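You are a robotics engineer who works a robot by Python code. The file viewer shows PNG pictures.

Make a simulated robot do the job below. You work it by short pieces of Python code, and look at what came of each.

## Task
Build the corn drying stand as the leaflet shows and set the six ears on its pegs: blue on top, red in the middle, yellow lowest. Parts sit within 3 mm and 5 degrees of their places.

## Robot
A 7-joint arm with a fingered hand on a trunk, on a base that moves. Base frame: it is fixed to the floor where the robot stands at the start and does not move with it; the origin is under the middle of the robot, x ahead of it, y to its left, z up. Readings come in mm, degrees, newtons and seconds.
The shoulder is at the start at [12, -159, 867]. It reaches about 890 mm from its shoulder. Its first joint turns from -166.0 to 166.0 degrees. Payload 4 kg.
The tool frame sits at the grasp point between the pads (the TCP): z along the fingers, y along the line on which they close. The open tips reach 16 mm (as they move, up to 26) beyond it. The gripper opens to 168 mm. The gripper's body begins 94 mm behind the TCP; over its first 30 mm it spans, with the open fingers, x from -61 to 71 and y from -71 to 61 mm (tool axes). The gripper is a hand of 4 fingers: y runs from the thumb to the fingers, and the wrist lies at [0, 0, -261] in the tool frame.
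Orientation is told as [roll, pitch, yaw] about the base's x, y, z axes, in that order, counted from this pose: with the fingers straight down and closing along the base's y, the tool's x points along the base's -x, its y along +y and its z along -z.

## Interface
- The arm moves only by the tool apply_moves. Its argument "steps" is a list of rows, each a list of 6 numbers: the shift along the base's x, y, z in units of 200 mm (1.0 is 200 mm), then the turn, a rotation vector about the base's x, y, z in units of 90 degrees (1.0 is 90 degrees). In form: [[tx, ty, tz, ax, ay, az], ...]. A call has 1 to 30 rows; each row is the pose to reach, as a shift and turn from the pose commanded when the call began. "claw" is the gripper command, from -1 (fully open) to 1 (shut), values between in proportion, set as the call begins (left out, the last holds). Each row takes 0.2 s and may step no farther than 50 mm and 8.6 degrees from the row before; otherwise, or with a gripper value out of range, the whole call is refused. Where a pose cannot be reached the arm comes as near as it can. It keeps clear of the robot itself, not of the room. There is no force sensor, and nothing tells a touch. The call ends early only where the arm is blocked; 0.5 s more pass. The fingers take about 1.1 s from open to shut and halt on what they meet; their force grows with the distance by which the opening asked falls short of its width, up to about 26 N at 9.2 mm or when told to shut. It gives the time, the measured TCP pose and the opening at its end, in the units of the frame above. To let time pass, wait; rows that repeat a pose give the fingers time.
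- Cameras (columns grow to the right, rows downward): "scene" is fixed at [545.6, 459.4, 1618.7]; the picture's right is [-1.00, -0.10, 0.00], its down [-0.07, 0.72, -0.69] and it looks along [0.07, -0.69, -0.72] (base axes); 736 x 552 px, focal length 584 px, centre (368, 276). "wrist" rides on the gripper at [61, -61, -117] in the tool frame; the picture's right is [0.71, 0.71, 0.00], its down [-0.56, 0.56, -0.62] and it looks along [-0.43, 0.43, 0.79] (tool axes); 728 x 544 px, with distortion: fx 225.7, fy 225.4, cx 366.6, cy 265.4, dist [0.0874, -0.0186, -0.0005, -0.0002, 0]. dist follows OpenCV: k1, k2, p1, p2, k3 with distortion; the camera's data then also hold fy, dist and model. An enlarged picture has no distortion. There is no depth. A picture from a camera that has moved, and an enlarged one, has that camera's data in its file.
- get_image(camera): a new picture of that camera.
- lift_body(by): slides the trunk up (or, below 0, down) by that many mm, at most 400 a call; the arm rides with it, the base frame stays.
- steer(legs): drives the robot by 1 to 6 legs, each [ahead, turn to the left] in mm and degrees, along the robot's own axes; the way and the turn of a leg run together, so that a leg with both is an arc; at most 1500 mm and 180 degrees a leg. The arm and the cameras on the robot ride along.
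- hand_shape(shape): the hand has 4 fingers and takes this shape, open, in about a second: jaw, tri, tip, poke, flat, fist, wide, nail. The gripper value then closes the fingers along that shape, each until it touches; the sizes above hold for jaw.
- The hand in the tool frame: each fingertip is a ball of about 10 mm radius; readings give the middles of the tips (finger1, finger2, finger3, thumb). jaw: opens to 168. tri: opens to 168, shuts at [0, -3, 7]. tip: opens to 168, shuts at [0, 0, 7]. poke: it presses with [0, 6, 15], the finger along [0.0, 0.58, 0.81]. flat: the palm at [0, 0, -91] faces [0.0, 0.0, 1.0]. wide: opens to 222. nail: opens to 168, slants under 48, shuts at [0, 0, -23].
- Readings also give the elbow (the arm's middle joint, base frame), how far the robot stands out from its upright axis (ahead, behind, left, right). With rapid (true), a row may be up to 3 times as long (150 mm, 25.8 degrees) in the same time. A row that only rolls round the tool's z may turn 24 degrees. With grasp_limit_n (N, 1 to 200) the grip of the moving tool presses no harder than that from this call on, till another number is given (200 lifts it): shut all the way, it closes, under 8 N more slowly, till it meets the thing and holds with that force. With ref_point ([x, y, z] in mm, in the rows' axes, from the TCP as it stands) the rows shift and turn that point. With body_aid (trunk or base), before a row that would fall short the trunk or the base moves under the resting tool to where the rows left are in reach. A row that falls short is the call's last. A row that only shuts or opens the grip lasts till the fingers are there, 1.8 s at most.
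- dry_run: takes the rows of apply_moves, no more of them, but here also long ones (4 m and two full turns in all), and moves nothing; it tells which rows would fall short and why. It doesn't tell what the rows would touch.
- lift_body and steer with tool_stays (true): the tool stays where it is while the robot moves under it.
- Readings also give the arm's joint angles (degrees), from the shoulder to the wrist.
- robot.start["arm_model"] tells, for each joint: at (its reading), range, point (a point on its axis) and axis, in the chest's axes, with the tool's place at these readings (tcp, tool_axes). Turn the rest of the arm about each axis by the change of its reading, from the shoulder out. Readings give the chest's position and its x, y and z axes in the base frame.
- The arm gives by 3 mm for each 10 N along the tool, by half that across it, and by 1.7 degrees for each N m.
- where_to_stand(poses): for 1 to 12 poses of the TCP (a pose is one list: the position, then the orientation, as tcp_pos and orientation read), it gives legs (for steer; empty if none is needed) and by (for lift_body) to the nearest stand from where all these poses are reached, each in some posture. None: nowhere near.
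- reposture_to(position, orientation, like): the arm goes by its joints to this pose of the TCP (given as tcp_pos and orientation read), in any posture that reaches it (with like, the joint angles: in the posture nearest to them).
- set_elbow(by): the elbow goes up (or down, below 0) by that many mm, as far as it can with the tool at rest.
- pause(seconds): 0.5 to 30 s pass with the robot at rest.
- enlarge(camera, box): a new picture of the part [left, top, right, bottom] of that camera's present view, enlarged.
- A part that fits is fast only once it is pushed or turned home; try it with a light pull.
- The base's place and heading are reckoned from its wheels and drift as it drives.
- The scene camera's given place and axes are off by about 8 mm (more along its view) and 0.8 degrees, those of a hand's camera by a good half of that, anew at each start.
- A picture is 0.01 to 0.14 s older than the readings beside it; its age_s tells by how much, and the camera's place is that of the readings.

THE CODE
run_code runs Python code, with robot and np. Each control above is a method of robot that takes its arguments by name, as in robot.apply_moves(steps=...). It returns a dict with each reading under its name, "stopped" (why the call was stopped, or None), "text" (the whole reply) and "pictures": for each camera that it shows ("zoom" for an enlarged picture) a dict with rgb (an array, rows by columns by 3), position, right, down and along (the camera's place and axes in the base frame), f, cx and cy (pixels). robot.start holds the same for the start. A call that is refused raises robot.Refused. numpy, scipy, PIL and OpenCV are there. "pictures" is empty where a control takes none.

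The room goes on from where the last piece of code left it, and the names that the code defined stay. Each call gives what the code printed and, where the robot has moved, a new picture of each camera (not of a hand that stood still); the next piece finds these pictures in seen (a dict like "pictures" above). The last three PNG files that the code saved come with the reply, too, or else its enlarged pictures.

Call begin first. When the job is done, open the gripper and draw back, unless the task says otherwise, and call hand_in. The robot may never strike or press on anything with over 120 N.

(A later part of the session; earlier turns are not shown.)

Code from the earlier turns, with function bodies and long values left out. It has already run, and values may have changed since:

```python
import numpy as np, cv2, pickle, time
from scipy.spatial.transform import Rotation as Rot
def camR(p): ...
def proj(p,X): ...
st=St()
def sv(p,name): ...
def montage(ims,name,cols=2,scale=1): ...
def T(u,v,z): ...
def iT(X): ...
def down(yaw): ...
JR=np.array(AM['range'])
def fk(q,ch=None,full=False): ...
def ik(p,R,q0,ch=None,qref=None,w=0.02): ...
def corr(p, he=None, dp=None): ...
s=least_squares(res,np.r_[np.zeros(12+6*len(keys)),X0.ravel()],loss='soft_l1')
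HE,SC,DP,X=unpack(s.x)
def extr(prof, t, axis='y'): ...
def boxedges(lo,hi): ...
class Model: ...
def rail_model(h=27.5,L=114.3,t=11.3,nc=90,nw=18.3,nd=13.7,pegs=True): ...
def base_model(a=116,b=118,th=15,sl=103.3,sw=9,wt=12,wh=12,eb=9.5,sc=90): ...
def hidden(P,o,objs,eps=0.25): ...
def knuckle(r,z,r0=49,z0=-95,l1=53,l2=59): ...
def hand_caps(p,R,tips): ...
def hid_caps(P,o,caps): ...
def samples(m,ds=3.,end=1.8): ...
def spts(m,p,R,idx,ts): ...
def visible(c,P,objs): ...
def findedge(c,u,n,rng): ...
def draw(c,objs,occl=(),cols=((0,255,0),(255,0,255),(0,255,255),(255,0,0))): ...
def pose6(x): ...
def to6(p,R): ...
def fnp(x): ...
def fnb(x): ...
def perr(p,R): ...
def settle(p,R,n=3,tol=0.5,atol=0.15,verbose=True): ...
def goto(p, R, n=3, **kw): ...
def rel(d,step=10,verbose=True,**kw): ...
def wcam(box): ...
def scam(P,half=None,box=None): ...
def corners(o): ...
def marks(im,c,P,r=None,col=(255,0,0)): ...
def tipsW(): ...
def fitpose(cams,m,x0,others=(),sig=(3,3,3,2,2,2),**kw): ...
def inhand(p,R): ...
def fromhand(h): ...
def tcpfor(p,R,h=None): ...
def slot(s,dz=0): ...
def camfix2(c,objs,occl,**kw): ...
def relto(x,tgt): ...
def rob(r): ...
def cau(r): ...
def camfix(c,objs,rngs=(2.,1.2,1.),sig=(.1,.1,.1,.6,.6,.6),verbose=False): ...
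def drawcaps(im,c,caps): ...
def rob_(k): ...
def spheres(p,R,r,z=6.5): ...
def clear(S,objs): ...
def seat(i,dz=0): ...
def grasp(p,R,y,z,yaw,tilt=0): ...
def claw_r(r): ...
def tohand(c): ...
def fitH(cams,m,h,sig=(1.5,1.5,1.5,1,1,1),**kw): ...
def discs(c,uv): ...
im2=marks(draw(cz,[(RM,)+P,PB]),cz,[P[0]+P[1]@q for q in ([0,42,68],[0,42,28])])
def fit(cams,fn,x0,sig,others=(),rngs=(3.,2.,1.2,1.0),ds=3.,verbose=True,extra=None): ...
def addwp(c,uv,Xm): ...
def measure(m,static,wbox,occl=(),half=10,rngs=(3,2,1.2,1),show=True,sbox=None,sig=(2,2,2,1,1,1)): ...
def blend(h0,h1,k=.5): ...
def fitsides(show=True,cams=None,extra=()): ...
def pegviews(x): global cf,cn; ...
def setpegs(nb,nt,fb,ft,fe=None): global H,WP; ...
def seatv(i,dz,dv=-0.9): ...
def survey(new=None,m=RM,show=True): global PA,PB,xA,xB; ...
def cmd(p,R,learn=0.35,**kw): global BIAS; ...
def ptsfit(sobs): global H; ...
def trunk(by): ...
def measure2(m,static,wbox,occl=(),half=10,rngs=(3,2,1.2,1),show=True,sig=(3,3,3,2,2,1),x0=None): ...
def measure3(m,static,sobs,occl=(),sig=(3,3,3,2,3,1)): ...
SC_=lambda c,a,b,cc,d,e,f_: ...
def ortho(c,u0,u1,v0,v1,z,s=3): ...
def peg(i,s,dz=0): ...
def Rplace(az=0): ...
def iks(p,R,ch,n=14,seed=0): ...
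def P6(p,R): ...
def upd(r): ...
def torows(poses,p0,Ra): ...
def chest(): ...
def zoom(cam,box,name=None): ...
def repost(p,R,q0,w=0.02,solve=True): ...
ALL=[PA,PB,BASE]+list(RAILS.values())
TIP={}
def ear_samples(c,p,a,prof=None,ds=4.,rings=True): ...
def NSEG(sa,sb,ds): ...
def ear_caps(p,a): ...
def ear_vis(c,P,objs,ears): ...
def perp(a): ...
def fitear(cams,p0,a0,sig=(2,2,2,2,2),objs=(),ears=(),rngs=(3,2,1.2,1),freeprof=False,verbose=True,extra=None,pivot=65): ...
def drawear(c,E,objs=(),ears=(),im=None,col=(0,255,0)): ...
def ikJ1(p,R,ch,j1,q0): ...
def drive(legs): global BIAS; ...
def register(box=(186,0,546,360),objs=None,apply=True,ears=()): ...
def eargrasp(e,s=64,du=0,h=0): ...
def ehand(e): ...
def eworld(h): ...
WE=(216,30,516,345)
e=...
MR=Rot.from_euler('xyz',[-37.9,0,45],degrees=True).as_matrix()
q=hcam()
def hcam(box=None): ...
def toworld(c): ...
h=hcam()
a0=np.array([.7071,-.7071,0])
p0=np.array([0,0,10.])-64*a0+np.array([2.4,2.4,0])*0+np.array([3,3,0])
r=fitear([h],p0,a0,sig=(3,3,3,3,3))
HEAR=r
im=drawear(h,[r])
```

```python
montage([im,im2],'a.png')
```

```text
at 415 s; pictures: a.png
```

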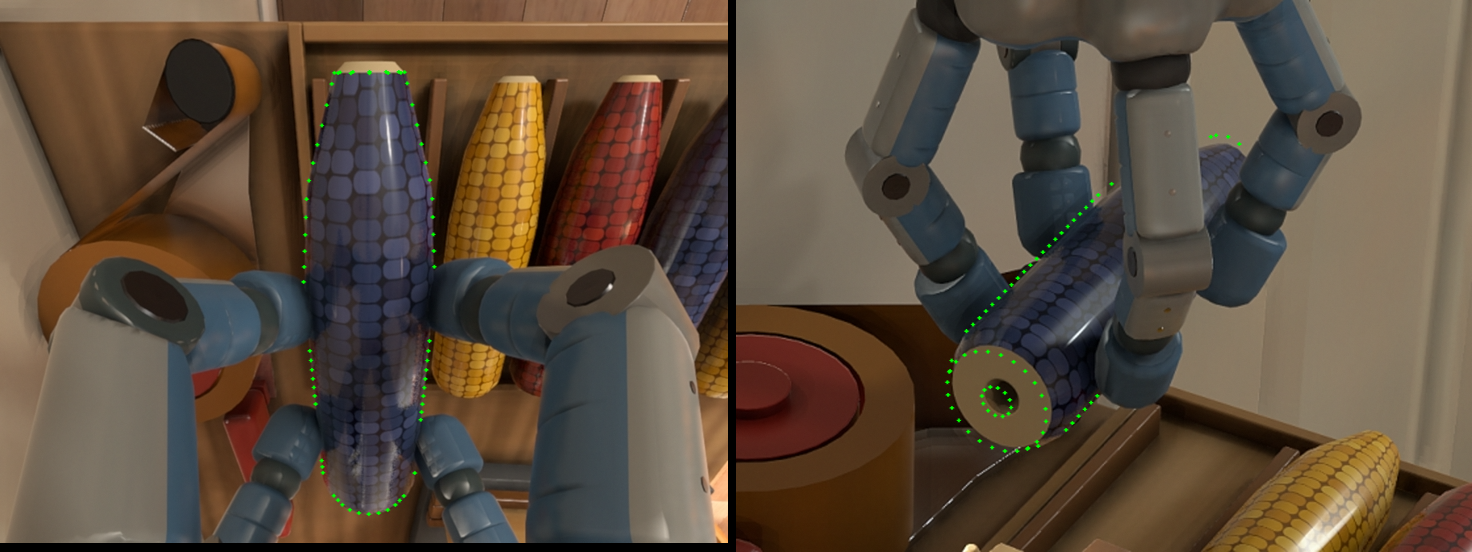

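```python
print(JR)
cmd(T(860,-461,930),down(45),step=20)
cmd(T(700,-450,950),down(45),step=25)
print(st.last['joint angles'],st.last['fingertips'])
for y in (-25,-95,-165,-235):
    cmd(T(700,-450,950),down(y),astep=8); print(st.last['joint angles'],st.last['fingertips'])
```

```text
[[-164.  164.]
 [-135.  135.]
 [ -84.  118.]
 [   2.  147.]
 [ -84.   84.]
 [-115.  115.]
 [-172.  172.]]
at [ 861.11 -459.87  929.88] target-meas [-1.11 -1.13  0.12] [-0.07  0.07  0.03] w 57.0
at [ 700.87 -449.93  950.38] target-meas [-0.87 -0.07 -0.38] [0.   0.14 0.03] w 57.0
[30.6, -22.4, 11.3, 104.3, 0.0, 64.2, -144.8] [[40.5, 0.3, 6.6], [-1.0, 42.2, 6.1], [-33.7, 0.1, 6.3], [-0.4, -35.0, 5.8]]
at [ 700.72 -450.86  951.08] target-meas [-0.72  0.86 -1.08] [0.   0.   0.13] w 57.0
[21.4, -9.0, 10.0, 105.8, 0.1, 64.2, -79.0] [[40.5, 0.3, 6.6], [0.4, 41.2, 6.0], [-33.7, 0.1, 6.3], [-0.4, -35.0, 5.8]]
at [ 699.63 -449.58  949.38] target-meas [ 0.37 -0.42  0.62] [ 0.    0.   -0.17] w 56.5
[11.8, 5.1, 9.8, 106.4, 0.0, 63.8, -13.6] [[40.5, 0.3, 6.6], [0.4, 41.2, 6.0], [-33.7, 0.1, 6.3], [-0.4, -35.0, 5.8]]
at [ 699.59 -449.49  949.78] target-meas [ 0.41 -0.51  0.22] [-0.14 -0.25 -0.07] w 57.5
[2.3, 18.9, 11.2, 104.5, 0.0, 64.5, 52.3] [[40.5, 0.3, 6.6], [0.4, 41.2, 6.0], [-33.7, 0.1, 6.3], [-0.4, -35.0, 5.8]]
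at [ 699.37 -449.48  950.58] target-meas [ 0.63 -0.52 -0.58] [-0.28  0.05 -0.07] w 57.2
[-6.3, 31.4, 13.2, 101.6, -0.6, 65.2, 118.8] [[40.5, 0.3, 6.6], [0.4, 41.2, 6.0], [-33.7, 0.1, 6.3], [-0.4, -35.0, 5.8]]
at 430 s; pictures: scene, wrist
```

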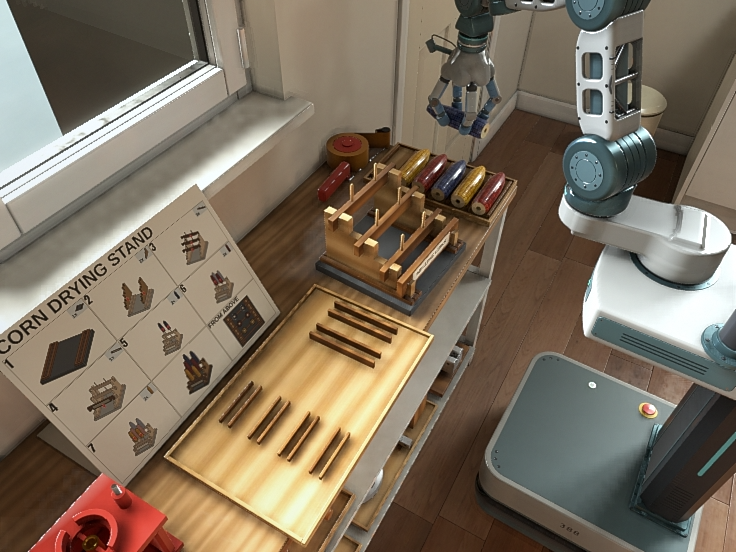

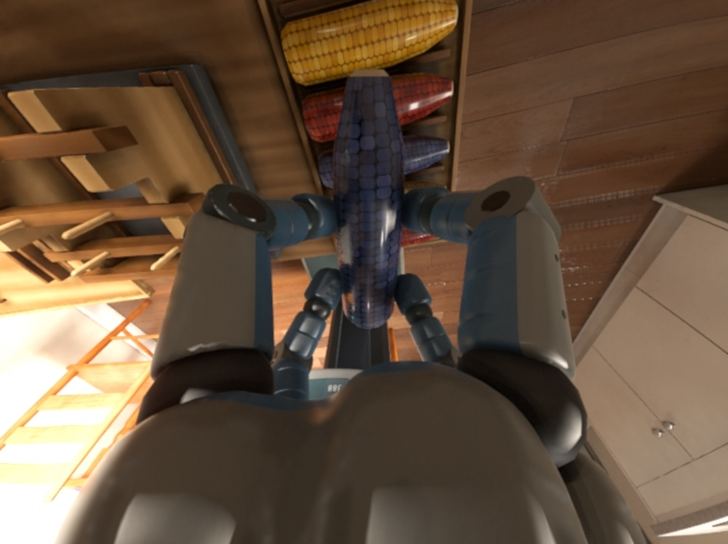

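```python
q0=np.array(st.last['joint angles']); ch=chest()
pt=T(720,-260,1320)
for qq in ([-45,47,-27,119,0,-2,135],[-30,40,-20,119,0,-2,135]):
    q1,e=ik(pt,Rplace(),np.array(qq,float)); print(q1.round(),e)
for s in np.linspace(0,1,7):
    q=q0+(q1-q0)*s; a,B=fk(q); print(iT(a).round(), 'z',iT(B[:,2]).round(2),'ear',iT(B@HEAR[1]).round(2))
print(fk(q1,None,True))
# later poses with chest lowered by 330
ch2=(ch[0]-[0,0,330],ch[1])
for p in [T(786,-219,1020),T(786,-219,961),T(791,-136,1020),T(791,-136,961),T(680,-215,961)]:
    q,e=ik(p,Rplace(),q1,ch2); print(iT(p),q.round(),round(e,2))
```

```text
[-28.  44. -48. 132. -14.   6. 136.] 0.012446576672141125
[-26.  37. -49. 132.  -8.   6. 136.] 0.007981983933192898
[ 700. -451.  951.] z [ 0.  0. -1.] ear [ 0.99 -0.16  0.03]
[ 734. -434.  998.] z [ 0.24 -0.09 -0.97] ear [ 0.95 -0.14  0.29]
[ 759. -410. 1055.] z [ 0.48 -0.15 -0.87] ear [ 0.85 -0.09  0.52]
[ 773. -379. 1118.] z [ 0.69 -0.17 -0.71] ear [ 0.69 -0.05  0.73]
[ 772. -342. 1186.] z [ 0.85 -0.17 -0.5 ] ear [ 0.48 -0.01  0.88]
[ 755. -302. 1255.] z [ 0.96 -0.13 -0.26] ear [0.23 0.01 0.97]
[ 720. -260. 1320.] z [ 1.   -0.07 -0.  ] ear [-0.03  0.01  1.  ]
(array([ 556.61, -525.53, 1320.  ]), array([[-0.33, -0.33,  0.89],
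       [-0.63, -0.63, -0.46],
       [ 0.71, -0.71, -0.  ]]), array([[  66.26, -356.49,  892.07],
       [ 232.21, -352.32,  972.02],
       [ 232.23, -352.32, 1051.82],
       [  91.66, -251.13, 1252.03],
       [ 258.95, -371.51, 1311.64],
       [ 325.12, -405.64, 1320.03],
       [ 387.28, -437.82, 1319.95]]), array([[-0.  , -0.  , -1.  ],
       [-0.  , -0.  , -1.  ],
       [ 0.58,  0.81, -0.  ],
       [ 0.58,  0.81, -0.  ],
       [ 0.09, -0.07, -0.99],
       [ 0.46,  0.89, -0.02],
       [ 0.89, -0.46, -0.  ]]))
[ 786. -219. 1020.] [-38.  34. -29. 116.   6.   3. 135.] 0.01
[ 786. -219.  961.] [-38.  35. -30. 128.   6.  -8. 136.] 0.01
[ 791. -136. 1020.] [-53.  30. -19. 108.  25.   0. 135.] 0.02
[ 791. -136.  961.] [-53.  31. -19. 121.  25. -10. 140.] 0.02
[ 680. -215.  961.] [-43.  44. -54. 140.   1.   4. 135.] 0.01
at 430 s; pictures: none, as the robot has not moved
```

```python
def mastd(q,ch=None):
    ch=ch or chest(); P=fk(q,ch,True)[2]; m=ch[0]+ch[1]@[-50,150,0]
    return round(float(np.linalg.norm((P[3]-m)[:2])))
for dz in (250,330):
  ch2=(ch[0]-[0,0,dz],ch[1])
  for qr in ([-38,34,-29,116,6,3,135],[-20,10,-29,116,20,3,135],[-55,60,-20,116,0,0,135]):
    for p in [T(786,-219,1040),T(786,-219,961),T(700,-215,961)]:
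        q,e=ik(p,Rplace(),np.array(qr,float),ch2); print(dz,iT(p),q.round(),round(e,2),mastd(q,ch2))
```

```text
250 [ 786. -219. 1040.] [-38.  35. -30. 128.   6.  -9. 136.] 0.0 152
250 [ 786. -219.  961.] [-39.  35. -26. 142.   7. -26. 138.] 0.01 165
250 [ 700. -215.  961.] [-62.  86. -33. 147. -23. -22. 126.] 0.05 95
250 [ 786. -219. 1040.] [-28.   9. -32. 130.  22.  -7. 138.] 0.0 188
250 [ 786. -219.  961.] [-29.  10. -29. 144.  23. -24. 145.] 0.01 193
250 [ 700. -215.  961.] [-62.  86. -33. 147. -23. -22. 126.] 0.08 95
250 [ 786. -219. 1040.] [-53.  61. -22. 123.  -6. -11. 134.] 0.0 145
250 [ 786. -219.  961.] [-53.  62. -18. 136.  -7. -27. 132.] 0.01 162
250 [ 700. -215.  961.] [-62.  86. -33. 147. -23. -22. 126.] 0.03 95
330 [ 786. -219. 1040.] [-38.  34. -28. 111.   7.   7. 134.] 0.0 160
330 [ 786. -219.  961.] [-38.  35. -30. 128.   6.  -8. 136.] 0.0 152
330 [ 700. -215.  961.] [-41.  37. -49. 138.   7.   1. 135.] 0.01 80
330 [ 786. -219. 1040.] [-28.   8. -30. 112.  22.   7. 132.] 0.0 194
330 [ 786. -219.  961.] [-28.   8. -32. 130.  22.  -7. 138.] 0.0 188
330 [ 700. -215.  961.] [-37.  13. -51. 139.  26.   2. 134.] 0.01 145
330 [ 786. -219. 1040.] [-51.  59. -22. 107.  -5.   5. 135.] 0.0 150
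330 [ 786. -219.  961.] [-53.  61. -22. 123.  -6. -10. 134.] 0.0 145
330 [ 700. -215.  961.] [-49.  64. -45. 136. -13.  -2. 135.] 0.01 66
at 430 s; pictures: none, as the robot has not moved
```

```python
QB=np.array([-28,8,-30,112,22,7,132.])
r=repost(T(775,-219,1370),Rplace(),QB)
print(r['fingertips'],r['trunk travel left (down, up)'],iT(chest()[0]))
```

```text
ik [-28.   8. -32. 114.  23.   8. 132.] 0.0
at [ 775.41 -217.98 1370.98] [-28.5, 8.3, -32.1, 113.5, 22.9, 8.0, 131.8] [-0.41 -1.02 -0.98] None
[[40.5, 0.3, 6.6], [0.4, 41.2, 6.0], [-33.7, 0.1, 6.3], [-0.4, -35.0, 5.8]] [-536.0, 54.0] [ 142.91 -299.11 1051.78]
at 432 s; pictures: scene, wrist
```

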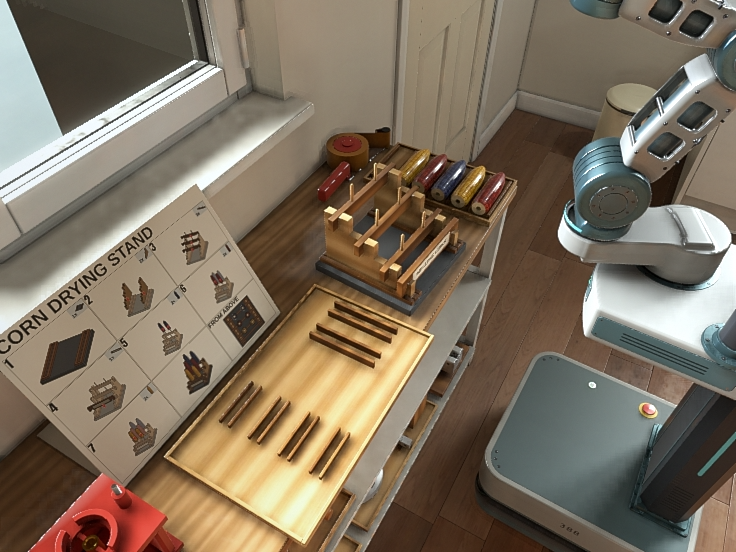

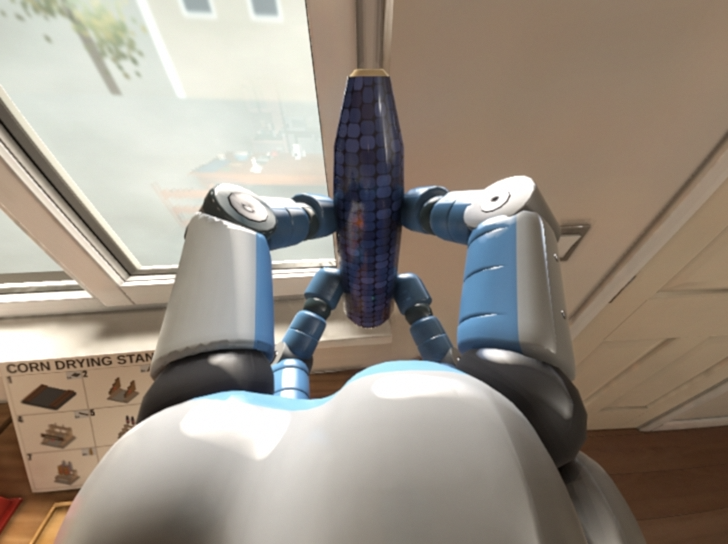

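```python
trunk(-200); trunk(-120)
print(st.last['joint angles'],st.last['fingertips'])
h=hcam(); r=fitear([h],HEAR[0],HEAR[1],sig=(2,2,2,2,2)); print(r)
e=eworld(HEAR); print(iT(e[0]),iT(e[1]))
s=scam(np.array([e[0]+[0,0,-90],e[0]+153*e[1]]),half=12); im2=drawear(s,[e]); marks(im2,s,np.array([T(*TIP[(0,-1)]) if False else TIP[(0,-1)]]))
print(TIP)
montage([drawear(h,[r]),im2],'a.png')
```

```text
trunk [ 776.46 -219.16 1171.38] cmd-meas [-1.46  0.16 -1.38] None
trunk [ 775.56 -217.81 1050.98] cmd-meas [-0.56 -1.19 -0.98] None
[-28.3, 7.6, -32.2, 114.0, 23.4, 7.7, 131.9] [[40.5, 0.3, 6.6], [0.4, 41.2, 6.0], [-33.7, 0.1, 6.3], [0.4, -33.6, 5.7]]
earfit [ 0.15 -1.37 -0.17 -0.05 -0.87] [(62, 0.06)]
(array([-43.21,  47.77,  11.92]), array([ 0.7 , -0.71, -0.02]))
[ 786.76 -221.92  986.78] [-0.03  0.01  1.  ]
{(0, -1): array([ 633.17, -514.43,  937.26]), (0, 1): array([ 671.56, -440.38,  937.03]), (1, -1): array([ 579.78, -486.69,  902.44]), (1, 1): array([ 618.38, -412.54,  902.23]), (2, -1): array([ 526.36, -459.14,  867.44]), (2, 1): array([ 564.98, -384.96,  867.42])}
at 437 s; pictures: scene, wrist, a.png
```

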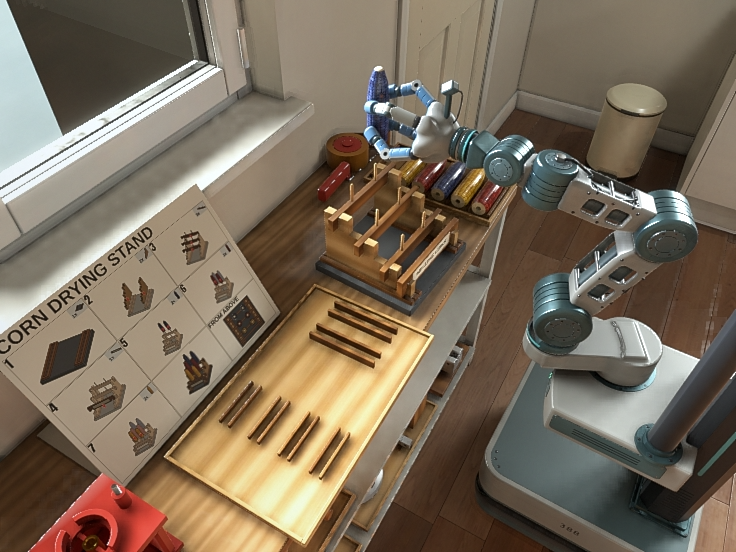

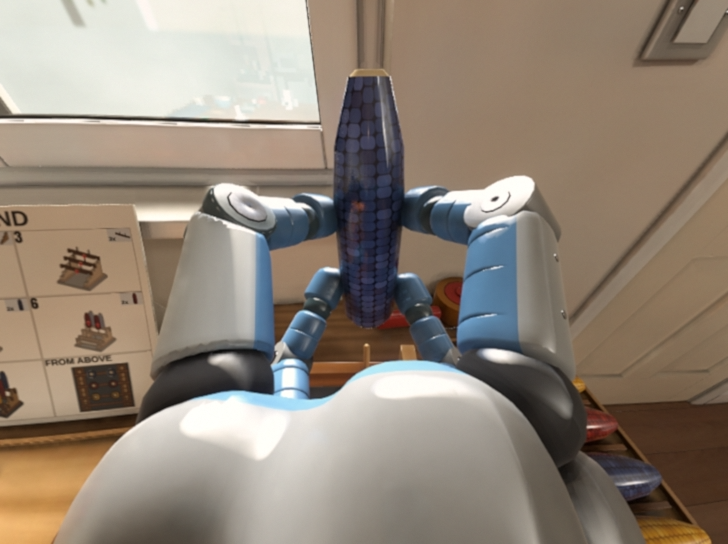

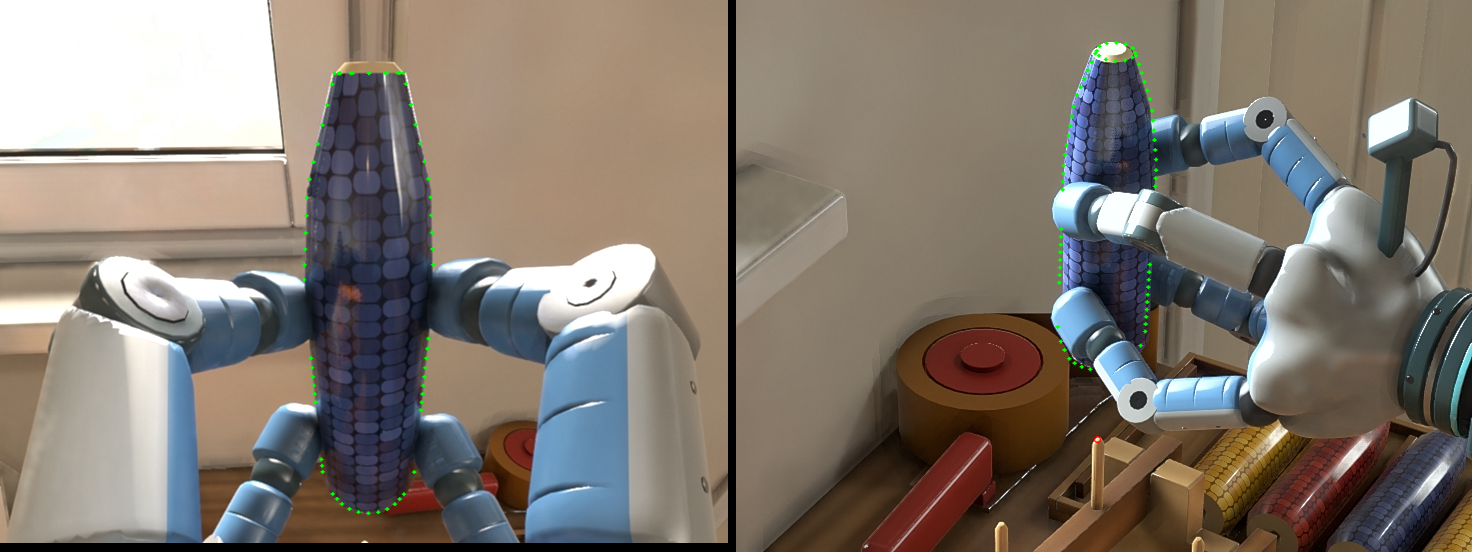

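```python
HEAR=r
def earpose(B,H=None,R=None):
    H=H or HEAR; R=Rplace() if R is None else R
    a=R@H[1]; ax=np.cross(a,[0,0,1.]); R=Rot.from_rotvec(ax/np.linalg.norm(ax)*np.arcsin(np.linalg.norm(ax))).as_matrix()@R
    return B-R@H[0],R
def pegoff(c,key,lo=5,hi=38,ears=(),rg=3):
    # sideways offset (mm, along picture's right) of the seen peg against the model
    P=TIP[key]-np.arange(lo,hi,1.5)[:,None]*[0,0,1.]
    d=P-c['position']; n=np.cross(d,[0,0,1.]); n/=np.linalg.norm(n,axis=1)[:,None]
    if n[0]@c['right']<0: n=-n
    ppm=c['f']/(d@c['along']); out=[]
    offs=np.arange(-rg-5,rg+5.01,.2)
    U=np.array([proj(c,P+n*o) for o in offs])-.5
    im=cv2.GaussianBlur(c['rgb'].astype(np.float32),(0,0),1.)
    S=cv2.remap(im,U[...,0].astype(np.float32),U[...,1].astype(np.float32),cv2.INTER_LINEAR)
    G=np.linalg.norm(np.gradient(S.mean(1),axis=0),axis=1)
    best=max((G[i]*G[i+k],i,k) for k in (27,28,29,30,31,32,33) for i in range(len(offs)-k))
    o=(offs[best[1]]+offs[best[1]+best[2]])/2
    return o,n.mean(0),best[2]*.2
def look(key,ears=(),lo=5,hi=30,sig=(2,2,2,2,2),wbox=(216,50,516,375),shift=True,name='a.png'):
    e=eworld(HEAR); ec=[k for x in ears for k in ear_caps(*x)]
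    s=scam(np.array([TIP[key]-[0,0,75],e[0]+153*e[1]]),half=8); s['caps']=s['caps']+ec
    s2=dict(s); s2['caps']=s['caps']+list(ear_caps(*e)); s2,x=camfix(s2,ALL); s2['caps']=s['caps']; print('scenefix',x)
    w=toworld(hcam(wbox)); w['caps']=w['caps']+ec
    if shift:
        o,n,wd=pegoff(w,key,lo,hi); print('peg in wrist: off',round(o,2),'width',round(wd,1)); w['position']=w['position']-o*n; e=(e[0]-o*n,e[1])
        o,n,wd=pegoff(s2,key,lo,hi); print('peg in scene: off',round(o,2),'width',round(wd,1))
    E=fitear([w,s2],e[0],e[1],sig=sig,objs=ALL)
    print('butt-tip',iT(E[0]-TIP[key]),'axis',iT(E[1]),' by hand',iT(eworld(HEAR)[0]-TIP[key]))
    a=drawear(w,[E],ALL); b=drawear(s2,[E],ALL); marks(a,w,TIP[key]); marks(b,s2,TIP[key]); montage([a,b],name)
    return E,w,s2
key=(0,-1)
p,R=earpose(TIP[key]+[0,0,25]); cmd(p,R,step=10)
E,w,s=look(key)
```

```text
at [ 776.19 -217.   1024.88] target-meas [-0.99  1.17  1.93] [ 0.16  0.28 -0.07] w 57.3
scenefix [-0.02 -0.    0.03  0.04 -0.05 -0.  ]
peg in wrist: off 0.7 width 6.6
peg in scene: off 0.0 width 6.4
earfit [0.34 0.76 0.07 0.26 0.38] [(64, 0.17), (56, 0.3)]
butt-tip [ 1.03 -0.73 23.2 ] axis [-0.01  0.    1.  ]  by hand [ 1.31 -1.34 23.13]
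at 439 s; pictures: scene, wrist, a.png
```

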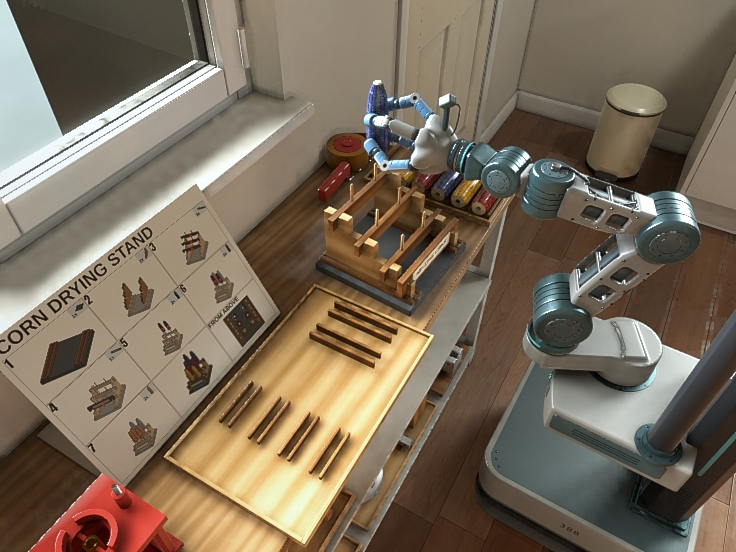

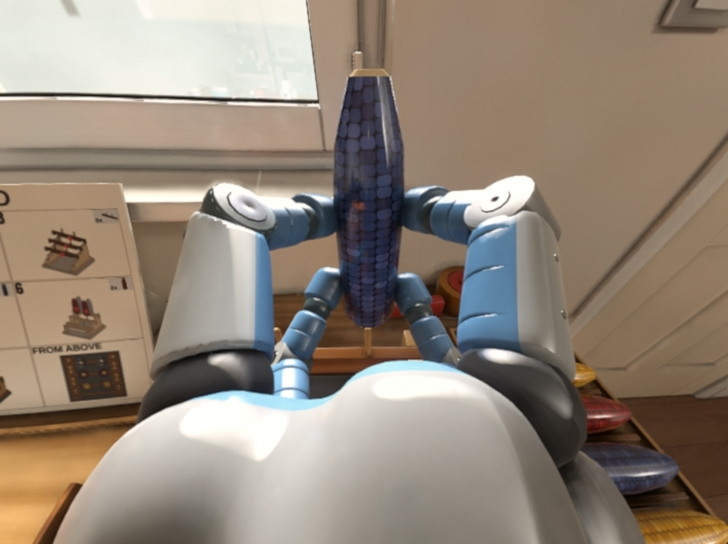

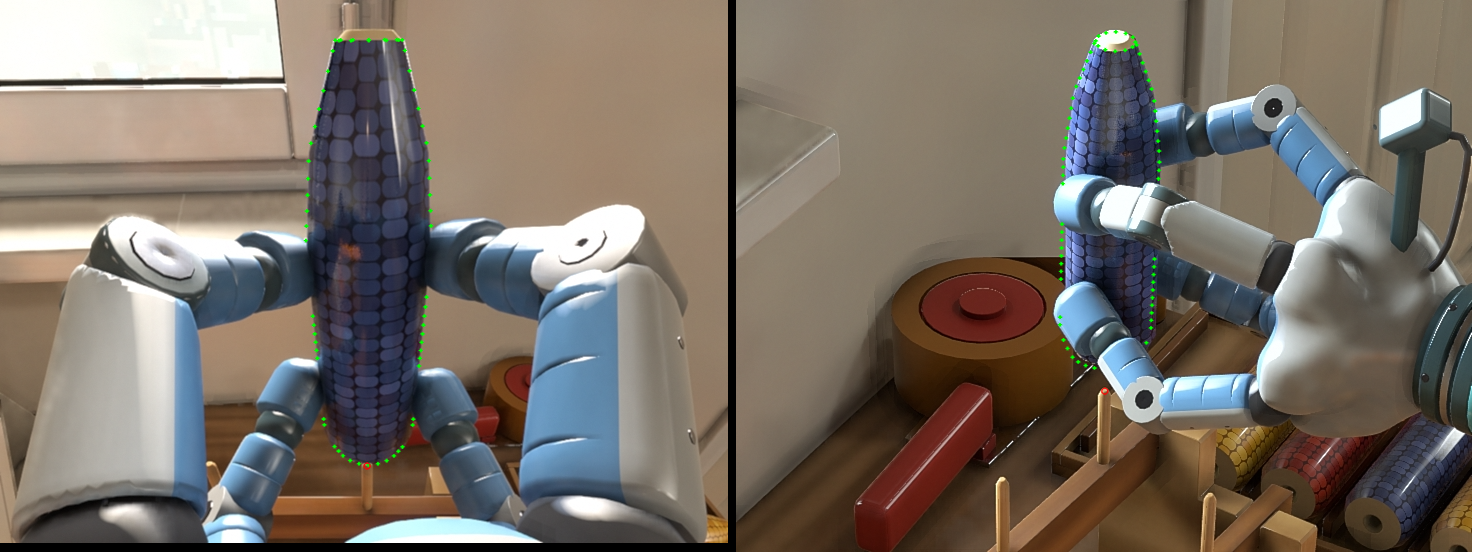

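```python
HEAR=ehand(E)
def pegclear(S):
    out=[]
    for k,t in TIP.items():
        z=np.clip(S[:,2],t[2]-40,t[2]); d=np.sqrt((S[:,0]-t[0])**2+(S[:,1]-t[1])**2+(S[:,2]-z)**2)-S[:,3]-3; out.append(round(float(d.min())))
    return out
p,R=earpose(TIP[key]-[0,0,40])
for rr in (38,45,50):
  for back in (0,15,30,45,60):
    S=spheres(p-R[:,2]*back,R,rr); print(rr,back,clear(S,ALL),pegclear(S))
p,R=earpose(TIP[key]+[0,0,6]); cmd(p,R,step=7)
E,w,s=look(key,lo=18,hi=36)
```

```text
38 0 [14.6, 67.9, 129.2, 50.9, 20.3, 11.0, 94.9] [12, 34, 30, 20, 49, 63]
38 15 [20.5, 74.0, 129.6, 54.6, 21.3, 14.5, 95.1] [17, 40, 31, 22, 54, 58]
38 30 [23.9, 79.1, 130.0, 51.9, 27.3, 24.3, 96.0] [27, 46, 28, 29, 53, 52]
38 45 [30.6, 80.1, 130.4, 46.6, 26.1, 36.7, 94.9] [39, 55, 26, 37, 52, 47]
38 60 [38.8, 83.3, 130.7, 44.9, 26.5, 50.4, 90.9] [53, 66, 26, 42, 50, 44]
45 0 [11.9, 65.3, 126.6, 50.9, 16.7, 14.8, 94.9] [16, 30, 32, 17, 49, 61]
45 15 [15.1, 71.8, 127.0, 54.3, 18.2, 19.0, 95.1] [21, 35, 32, 19, 54, 55]
45 30 [19.0, 75.2, 127.3, 47.8, 25.3, 27.8, 96.0] [30, 42, 29, 27, 52, 48]
45 45 [25.0, 76.4, 127.7, 42.6, 26.3, 39.4, 93.1] [42, 52, 27, 33, 52, 43]
45 60 [34.2, 80.1, 128.1, 41.1, 26.1, 52.3, 87.7] [55, 63, 26, 36, 50, 40]
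50 0 [9.6, 63.8, 124.9, 50.9, 14.5, 11.8, 94.9] [20, 27, 33, 14, 49, 60]
50 15 [11.6, 70.1, 125.2, 52.9, 16.6, 16.5, 95.1] [24, 32, 33, 18, 54, 54]
50 30 [15.5, 72.8, 125.6, 45.1, 23.3, 25.5, 96.0] [33, 39, 30, 24, 52, 46]
50 45 [21.4, 74.3, 126.0, 40.0, 27.1, 37.5, 91.8] [44, 49, 28, 29, 51, 40]
50 60 [31.4, 78.2, 126.4, 38.8, 26.7, 50.8, 85.7] [57, 61, 27, 32, 50, 38]
at [ 774.56 -218.02 1006.68] target-meas [1.42 1.49 1.15] [0.11 0.03 0.14] w 57.2
scenefix [-0.02  0.    0.04  0.04 -0.06 -0.01]
peg in wrist: off 2.0 width 6.0
peg in scene: off -0.5 width 5.4
earfit [-0.75  0.06 -0.09 -0.54 -1.11] [(58, 0.16), (65, 0.25)]
butt-tip [-2.42 -0.29  4.79] axis [0.02 0.   1.  ]  by hand [-1.4  -1.63  4.86]
at 440 s; pictures: scene, wrist, a.png
```

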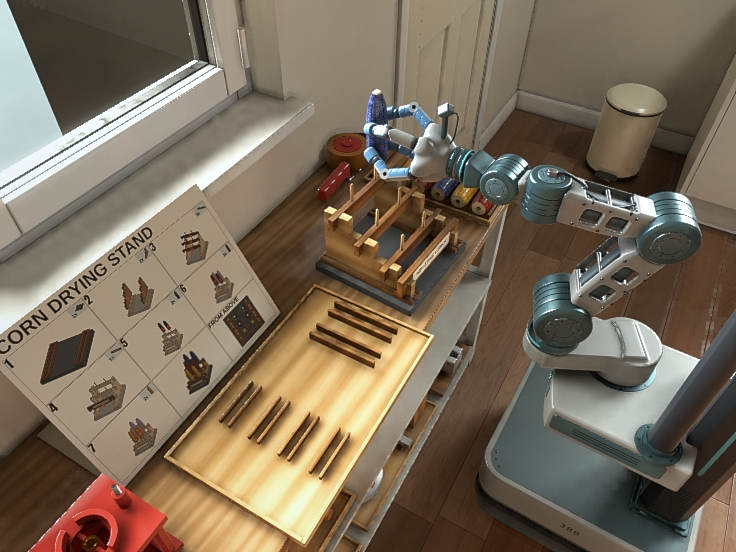

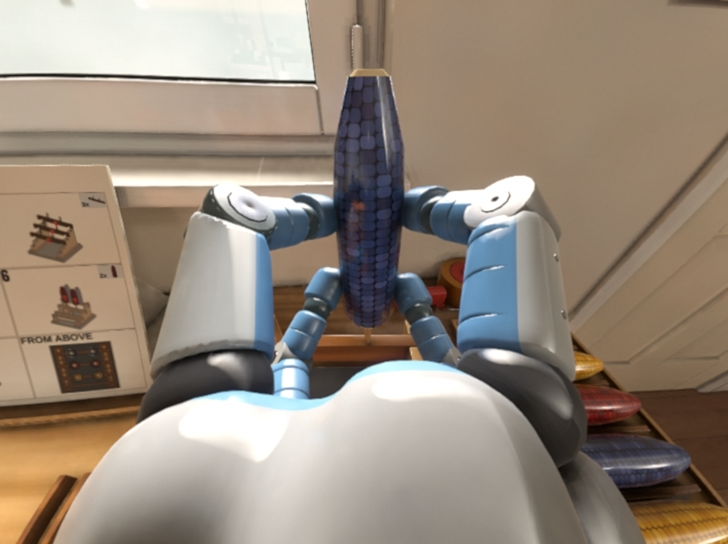

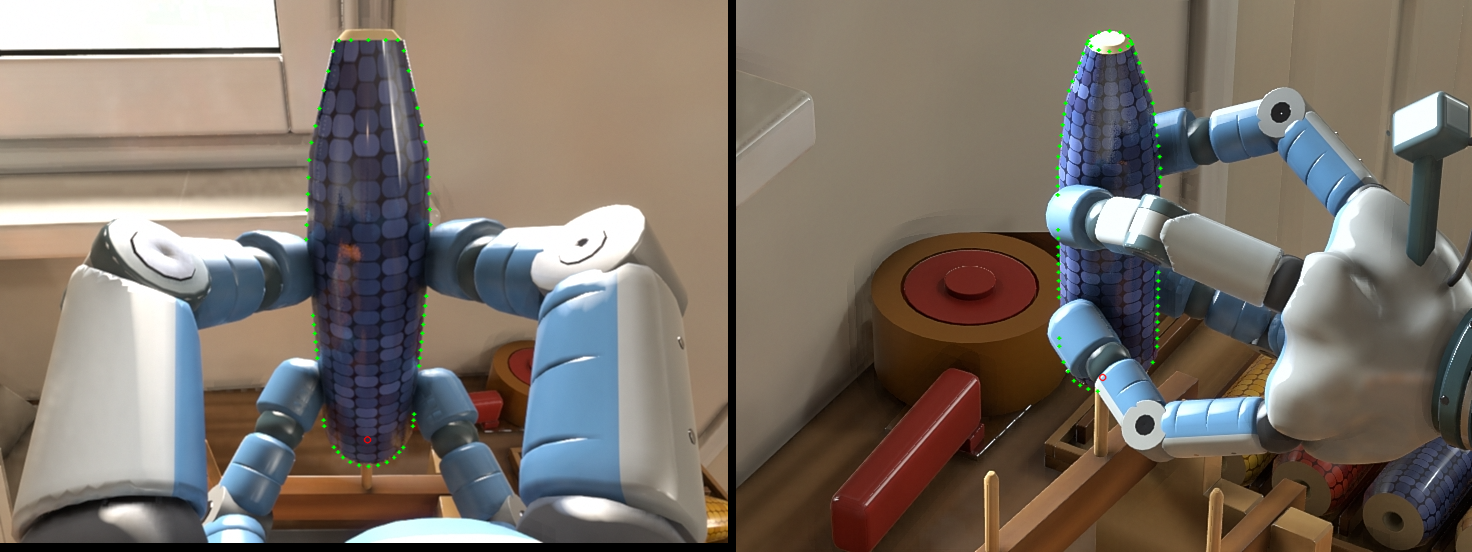

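```python
def slip(h0,verbose=True):
    h=hcam((216,50,516,375)); a=cv2.cvtColor(h0['rgb'],cv2.COLOR_RGB2GRAY).astype(np.float32); b=cv2.cvtColor(h['rgb'],cv2.COLOR_RGB2GRAY).astype(np.float32)
    out=[]
    for y in (100,220,340,420):
        t=a[y-25:y+25,345:390]; m=cv2.matchTemplate(b[y-25-14:y+25+14,345-14:390+14],t,cv2.TM_CCOEFF_NORMED); i,j=np.unravel_index(m.argmax(),m.shape); out.append((int(j-14),int(i-14),round(float(m.max()),2)))
    if verbose: print('slip px',out)
    return h
H0=hcam((216,50,516,375))
rel((1.8,0.2,0)); E,w,s=look(key,lo=18,hi=36)
rel((0,0,-4),step=2); slip(H0)
rel((0,0,-4),step=2); slip(H0)
print(st.last['fingertips'])
```

```text
at [ 777.41 -218.32 1005.98] cmd-meas [-0.25  0.52 -0.46] [0.11 0.03 0.14] w 57.0
scenefix [-0.02  0.    0.03  0.04 -0.06 -0.  ]
peg in wrist: off 1.7 width 5.4
peg in scene: off -0.5 width 5.4
earfit [-0.32  1.03 -0.1  -0.45 -1.08] [(57, 0.22), (66, 0.28)]
butt-tip [-0.58 -0.97  4.07] axis [0.02 0.   1.  ]  by hand [ 1.45 -1.94  4.16]
at [ 776.78 -218.38 1000.98] cmd-meas [0.38 0.57 0.54] [0.11 0.03 0.14] w 57.3
slip px [(0, 0, 1.0), (0, 0, 0.99), (0, 0, 0.99), (0, 0, 0.99)]
at [ 776.55 -215.54  996.48] cmd-meas [ 0.61 -2.27  1.04] [0.11 0.03 0.14] w 57.3
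slip px [(0, 0, 1.0), (0, 0, 0.99), (0, 0, 0.99), (0, 0, 0.98)]
[[40.5, 0.3, 6.6], [0.4, 41.2, 6.0], [-33.7, 0.1, 6.3], [0.4, -33.6, 5.7]]
at 443 s; pictures: scene, wrist, a.png
```

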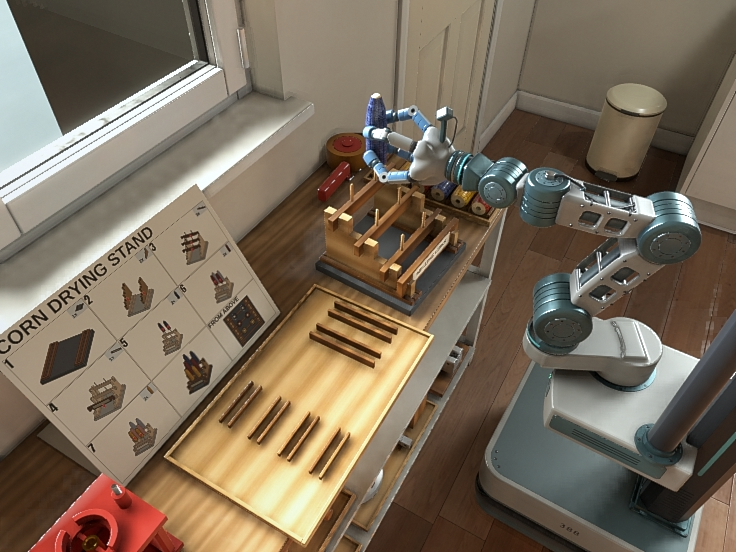

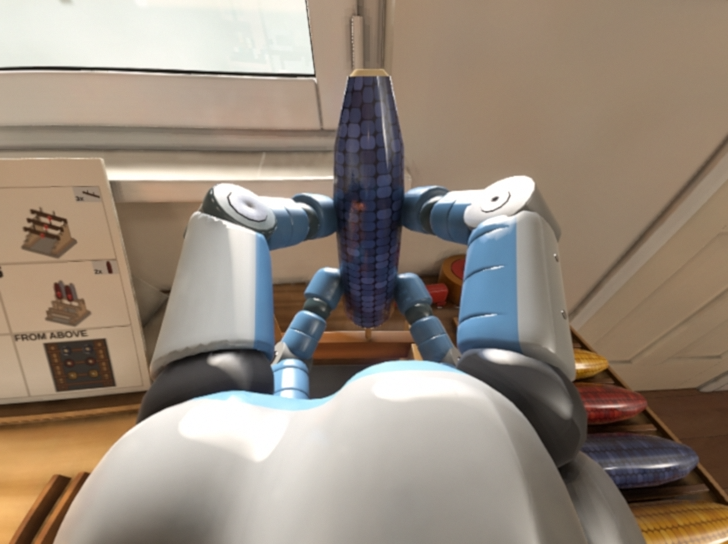

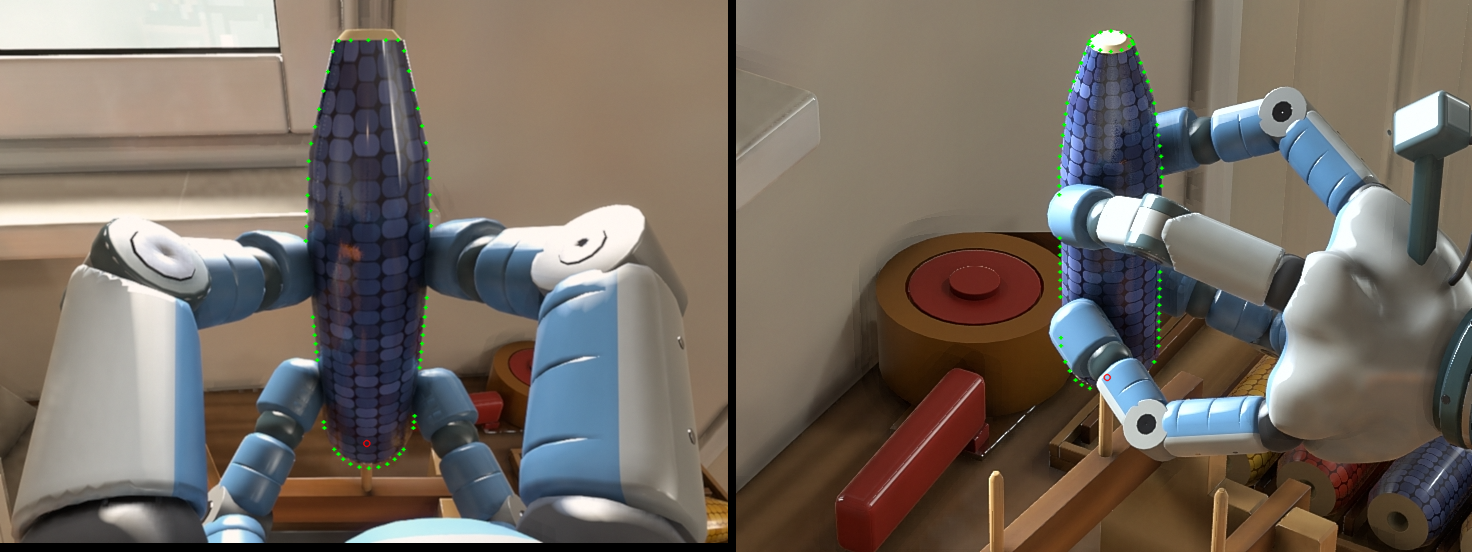

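```python
for d in (6,8,9,8):
    rel((0,0,-d),step=3); slip(H0)
print(st.last['fingertips'])
E,w,s=look(key,shift=False)
```

```text
at [ 777.03 -214.9   991.98] cmd-meas [ 0.13 -2.91 -0.46] [0.11 0.03 0.14] w 57.3
slip px [(0, 0, 1.0), (0, 0, 0.99), (0, 0, 0.99), (0, 0, 0.98)]
at [ 779.46 -217.77  983.78] cmd-meas [-2.3  -0.03 -0.26] [0.11 0.03 0.14] w 57.3
slip px [(0, 0, 1.0), (0, 0, 0.99), (0, 0, 0.98), (0, 0, 0.97)]
at [ 778.51 -217.09  973.68] cmd-meas [-1.36 -0.72  0.84] [0.11 0.03 0.14] w 57.7
slip px [(0, 0, 0.99), (0, 0, 0.99), (0, 0, 0.97), (0, 0, 0.95)]
at [ 779.03 -217.52  967.88] cmd-meas [-1.87 -0.28 -1.36] [0.11 0.03 0.14] w 57.4
slip px [(0, 0, 0.99), (0, 0, 0.99), (0, 0, 0.97), (0, 0, 0.96)]
[[40.5, 0.3, 6.6], [0.4, 41.2, 6.0], [-33.7, 0.1, 6.3], [0.4, -33.6, 5.7]]
scenefix [-0.02 -0.01  0.03  0.04 -0.02  0.03]
earfit [-0.75  0.04 -0.14 -0.04 -0.11] [(63, 0.12), (57, 0.42)]
butt-tip [  3.19  -1.84 -34.08] axis [0. 0. 1.]  by hand [  3.07  -1.14 -33.94]
at 448 s; pictures: scene, wrist, a.png
```

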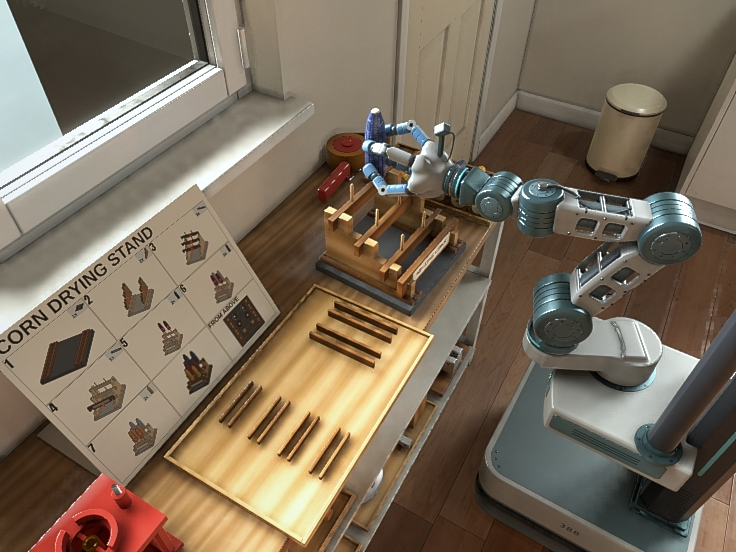

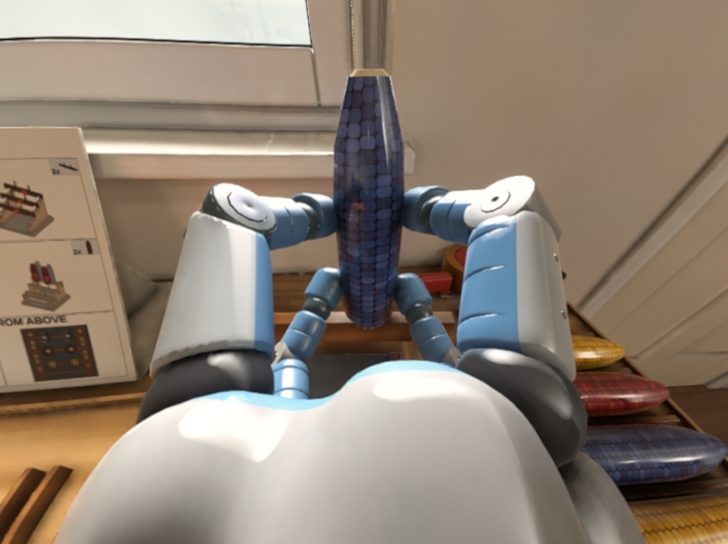

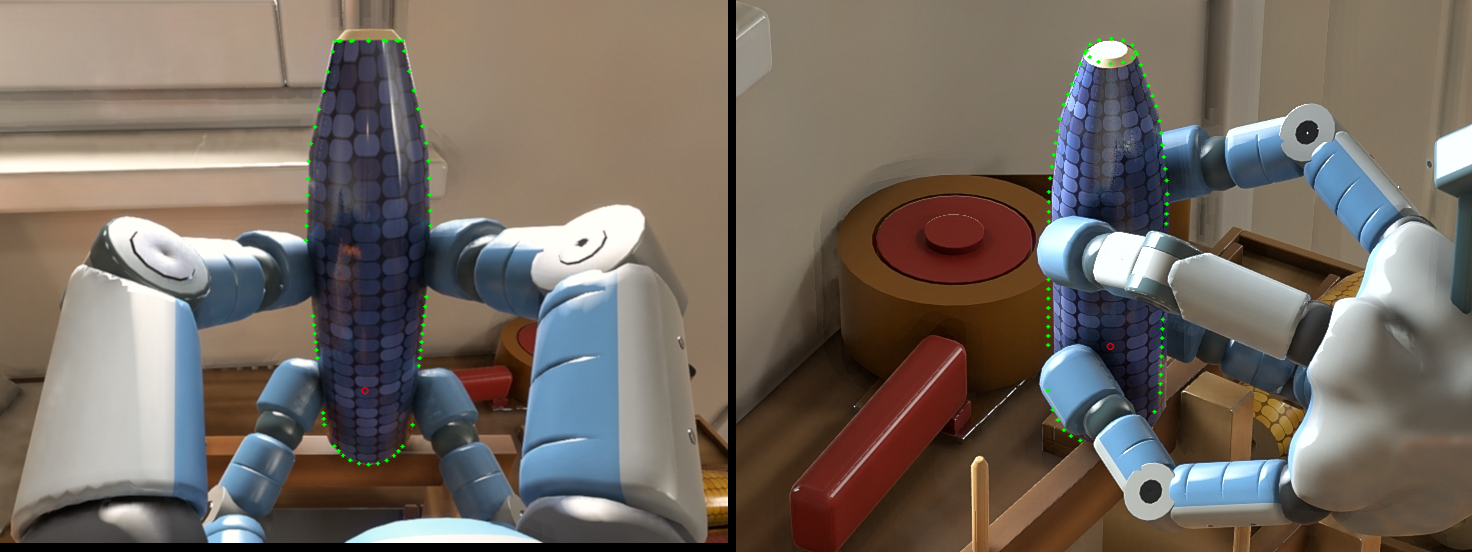

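```python
rel((-1.0,0,-3),step=2); slip(H0)
rel((0,0,-2),step=2); slip(H0)
rel((0,0,-2),step=2); slip(H0)
print(st.last['fingertips'])
E,w,s=look(key,shift=False,sig=(3,3,3,2,2))
```

```text
at [ 775.66 -218.31  964.28] cmd-meas [ 0.49  0.5  -0.76] [-0.09  0.11 -0.03] w 57.4
slip px [(0, 0, 0.98), (0, 0, 0.98), (0, 0, 0.96), (0, 0, 0.96)]
at [ 775.69 -218.62  960.68] cmd-meas [0.47 0.82 0.84] [-0.09  0.11 -0.03] w 57.4
slip px [(0, 0, 0.98), (0, 0, 0.97), (0, 0, 0.96), (0, 0, 0.96)]
at [ 776.14 -217.89  959.18] cmd-meas [0.02 0.08 0.34] [-0.09  0.11 -0.03] w 57.4
slip px [(0, 0, 0.98), (0, 0, 0.97), (0, 0, 0.96), (0, 0, 0.96)]
[[40.5, 0.3, 6.6], [0.4, 41.2, 6.0], [-33.7, 0.1, 6.3], [0.4, -33.6, 5.7]]
scenefix [-0.02 -0.04  0.01  0.12 -0.02  0.1 ]
earfit [-0.63  0.39  0.03 -0.44 -0.88] [(58, 0.17), (65, 0.25)]
butt-tip [ -0.94  -1.93 -42.6 ] axis [ 0.02 -0.    1.  ]  by hand [  0.28  -1.25 -42.63]
at 450 s; pictures: scene, wrist, a.png
```

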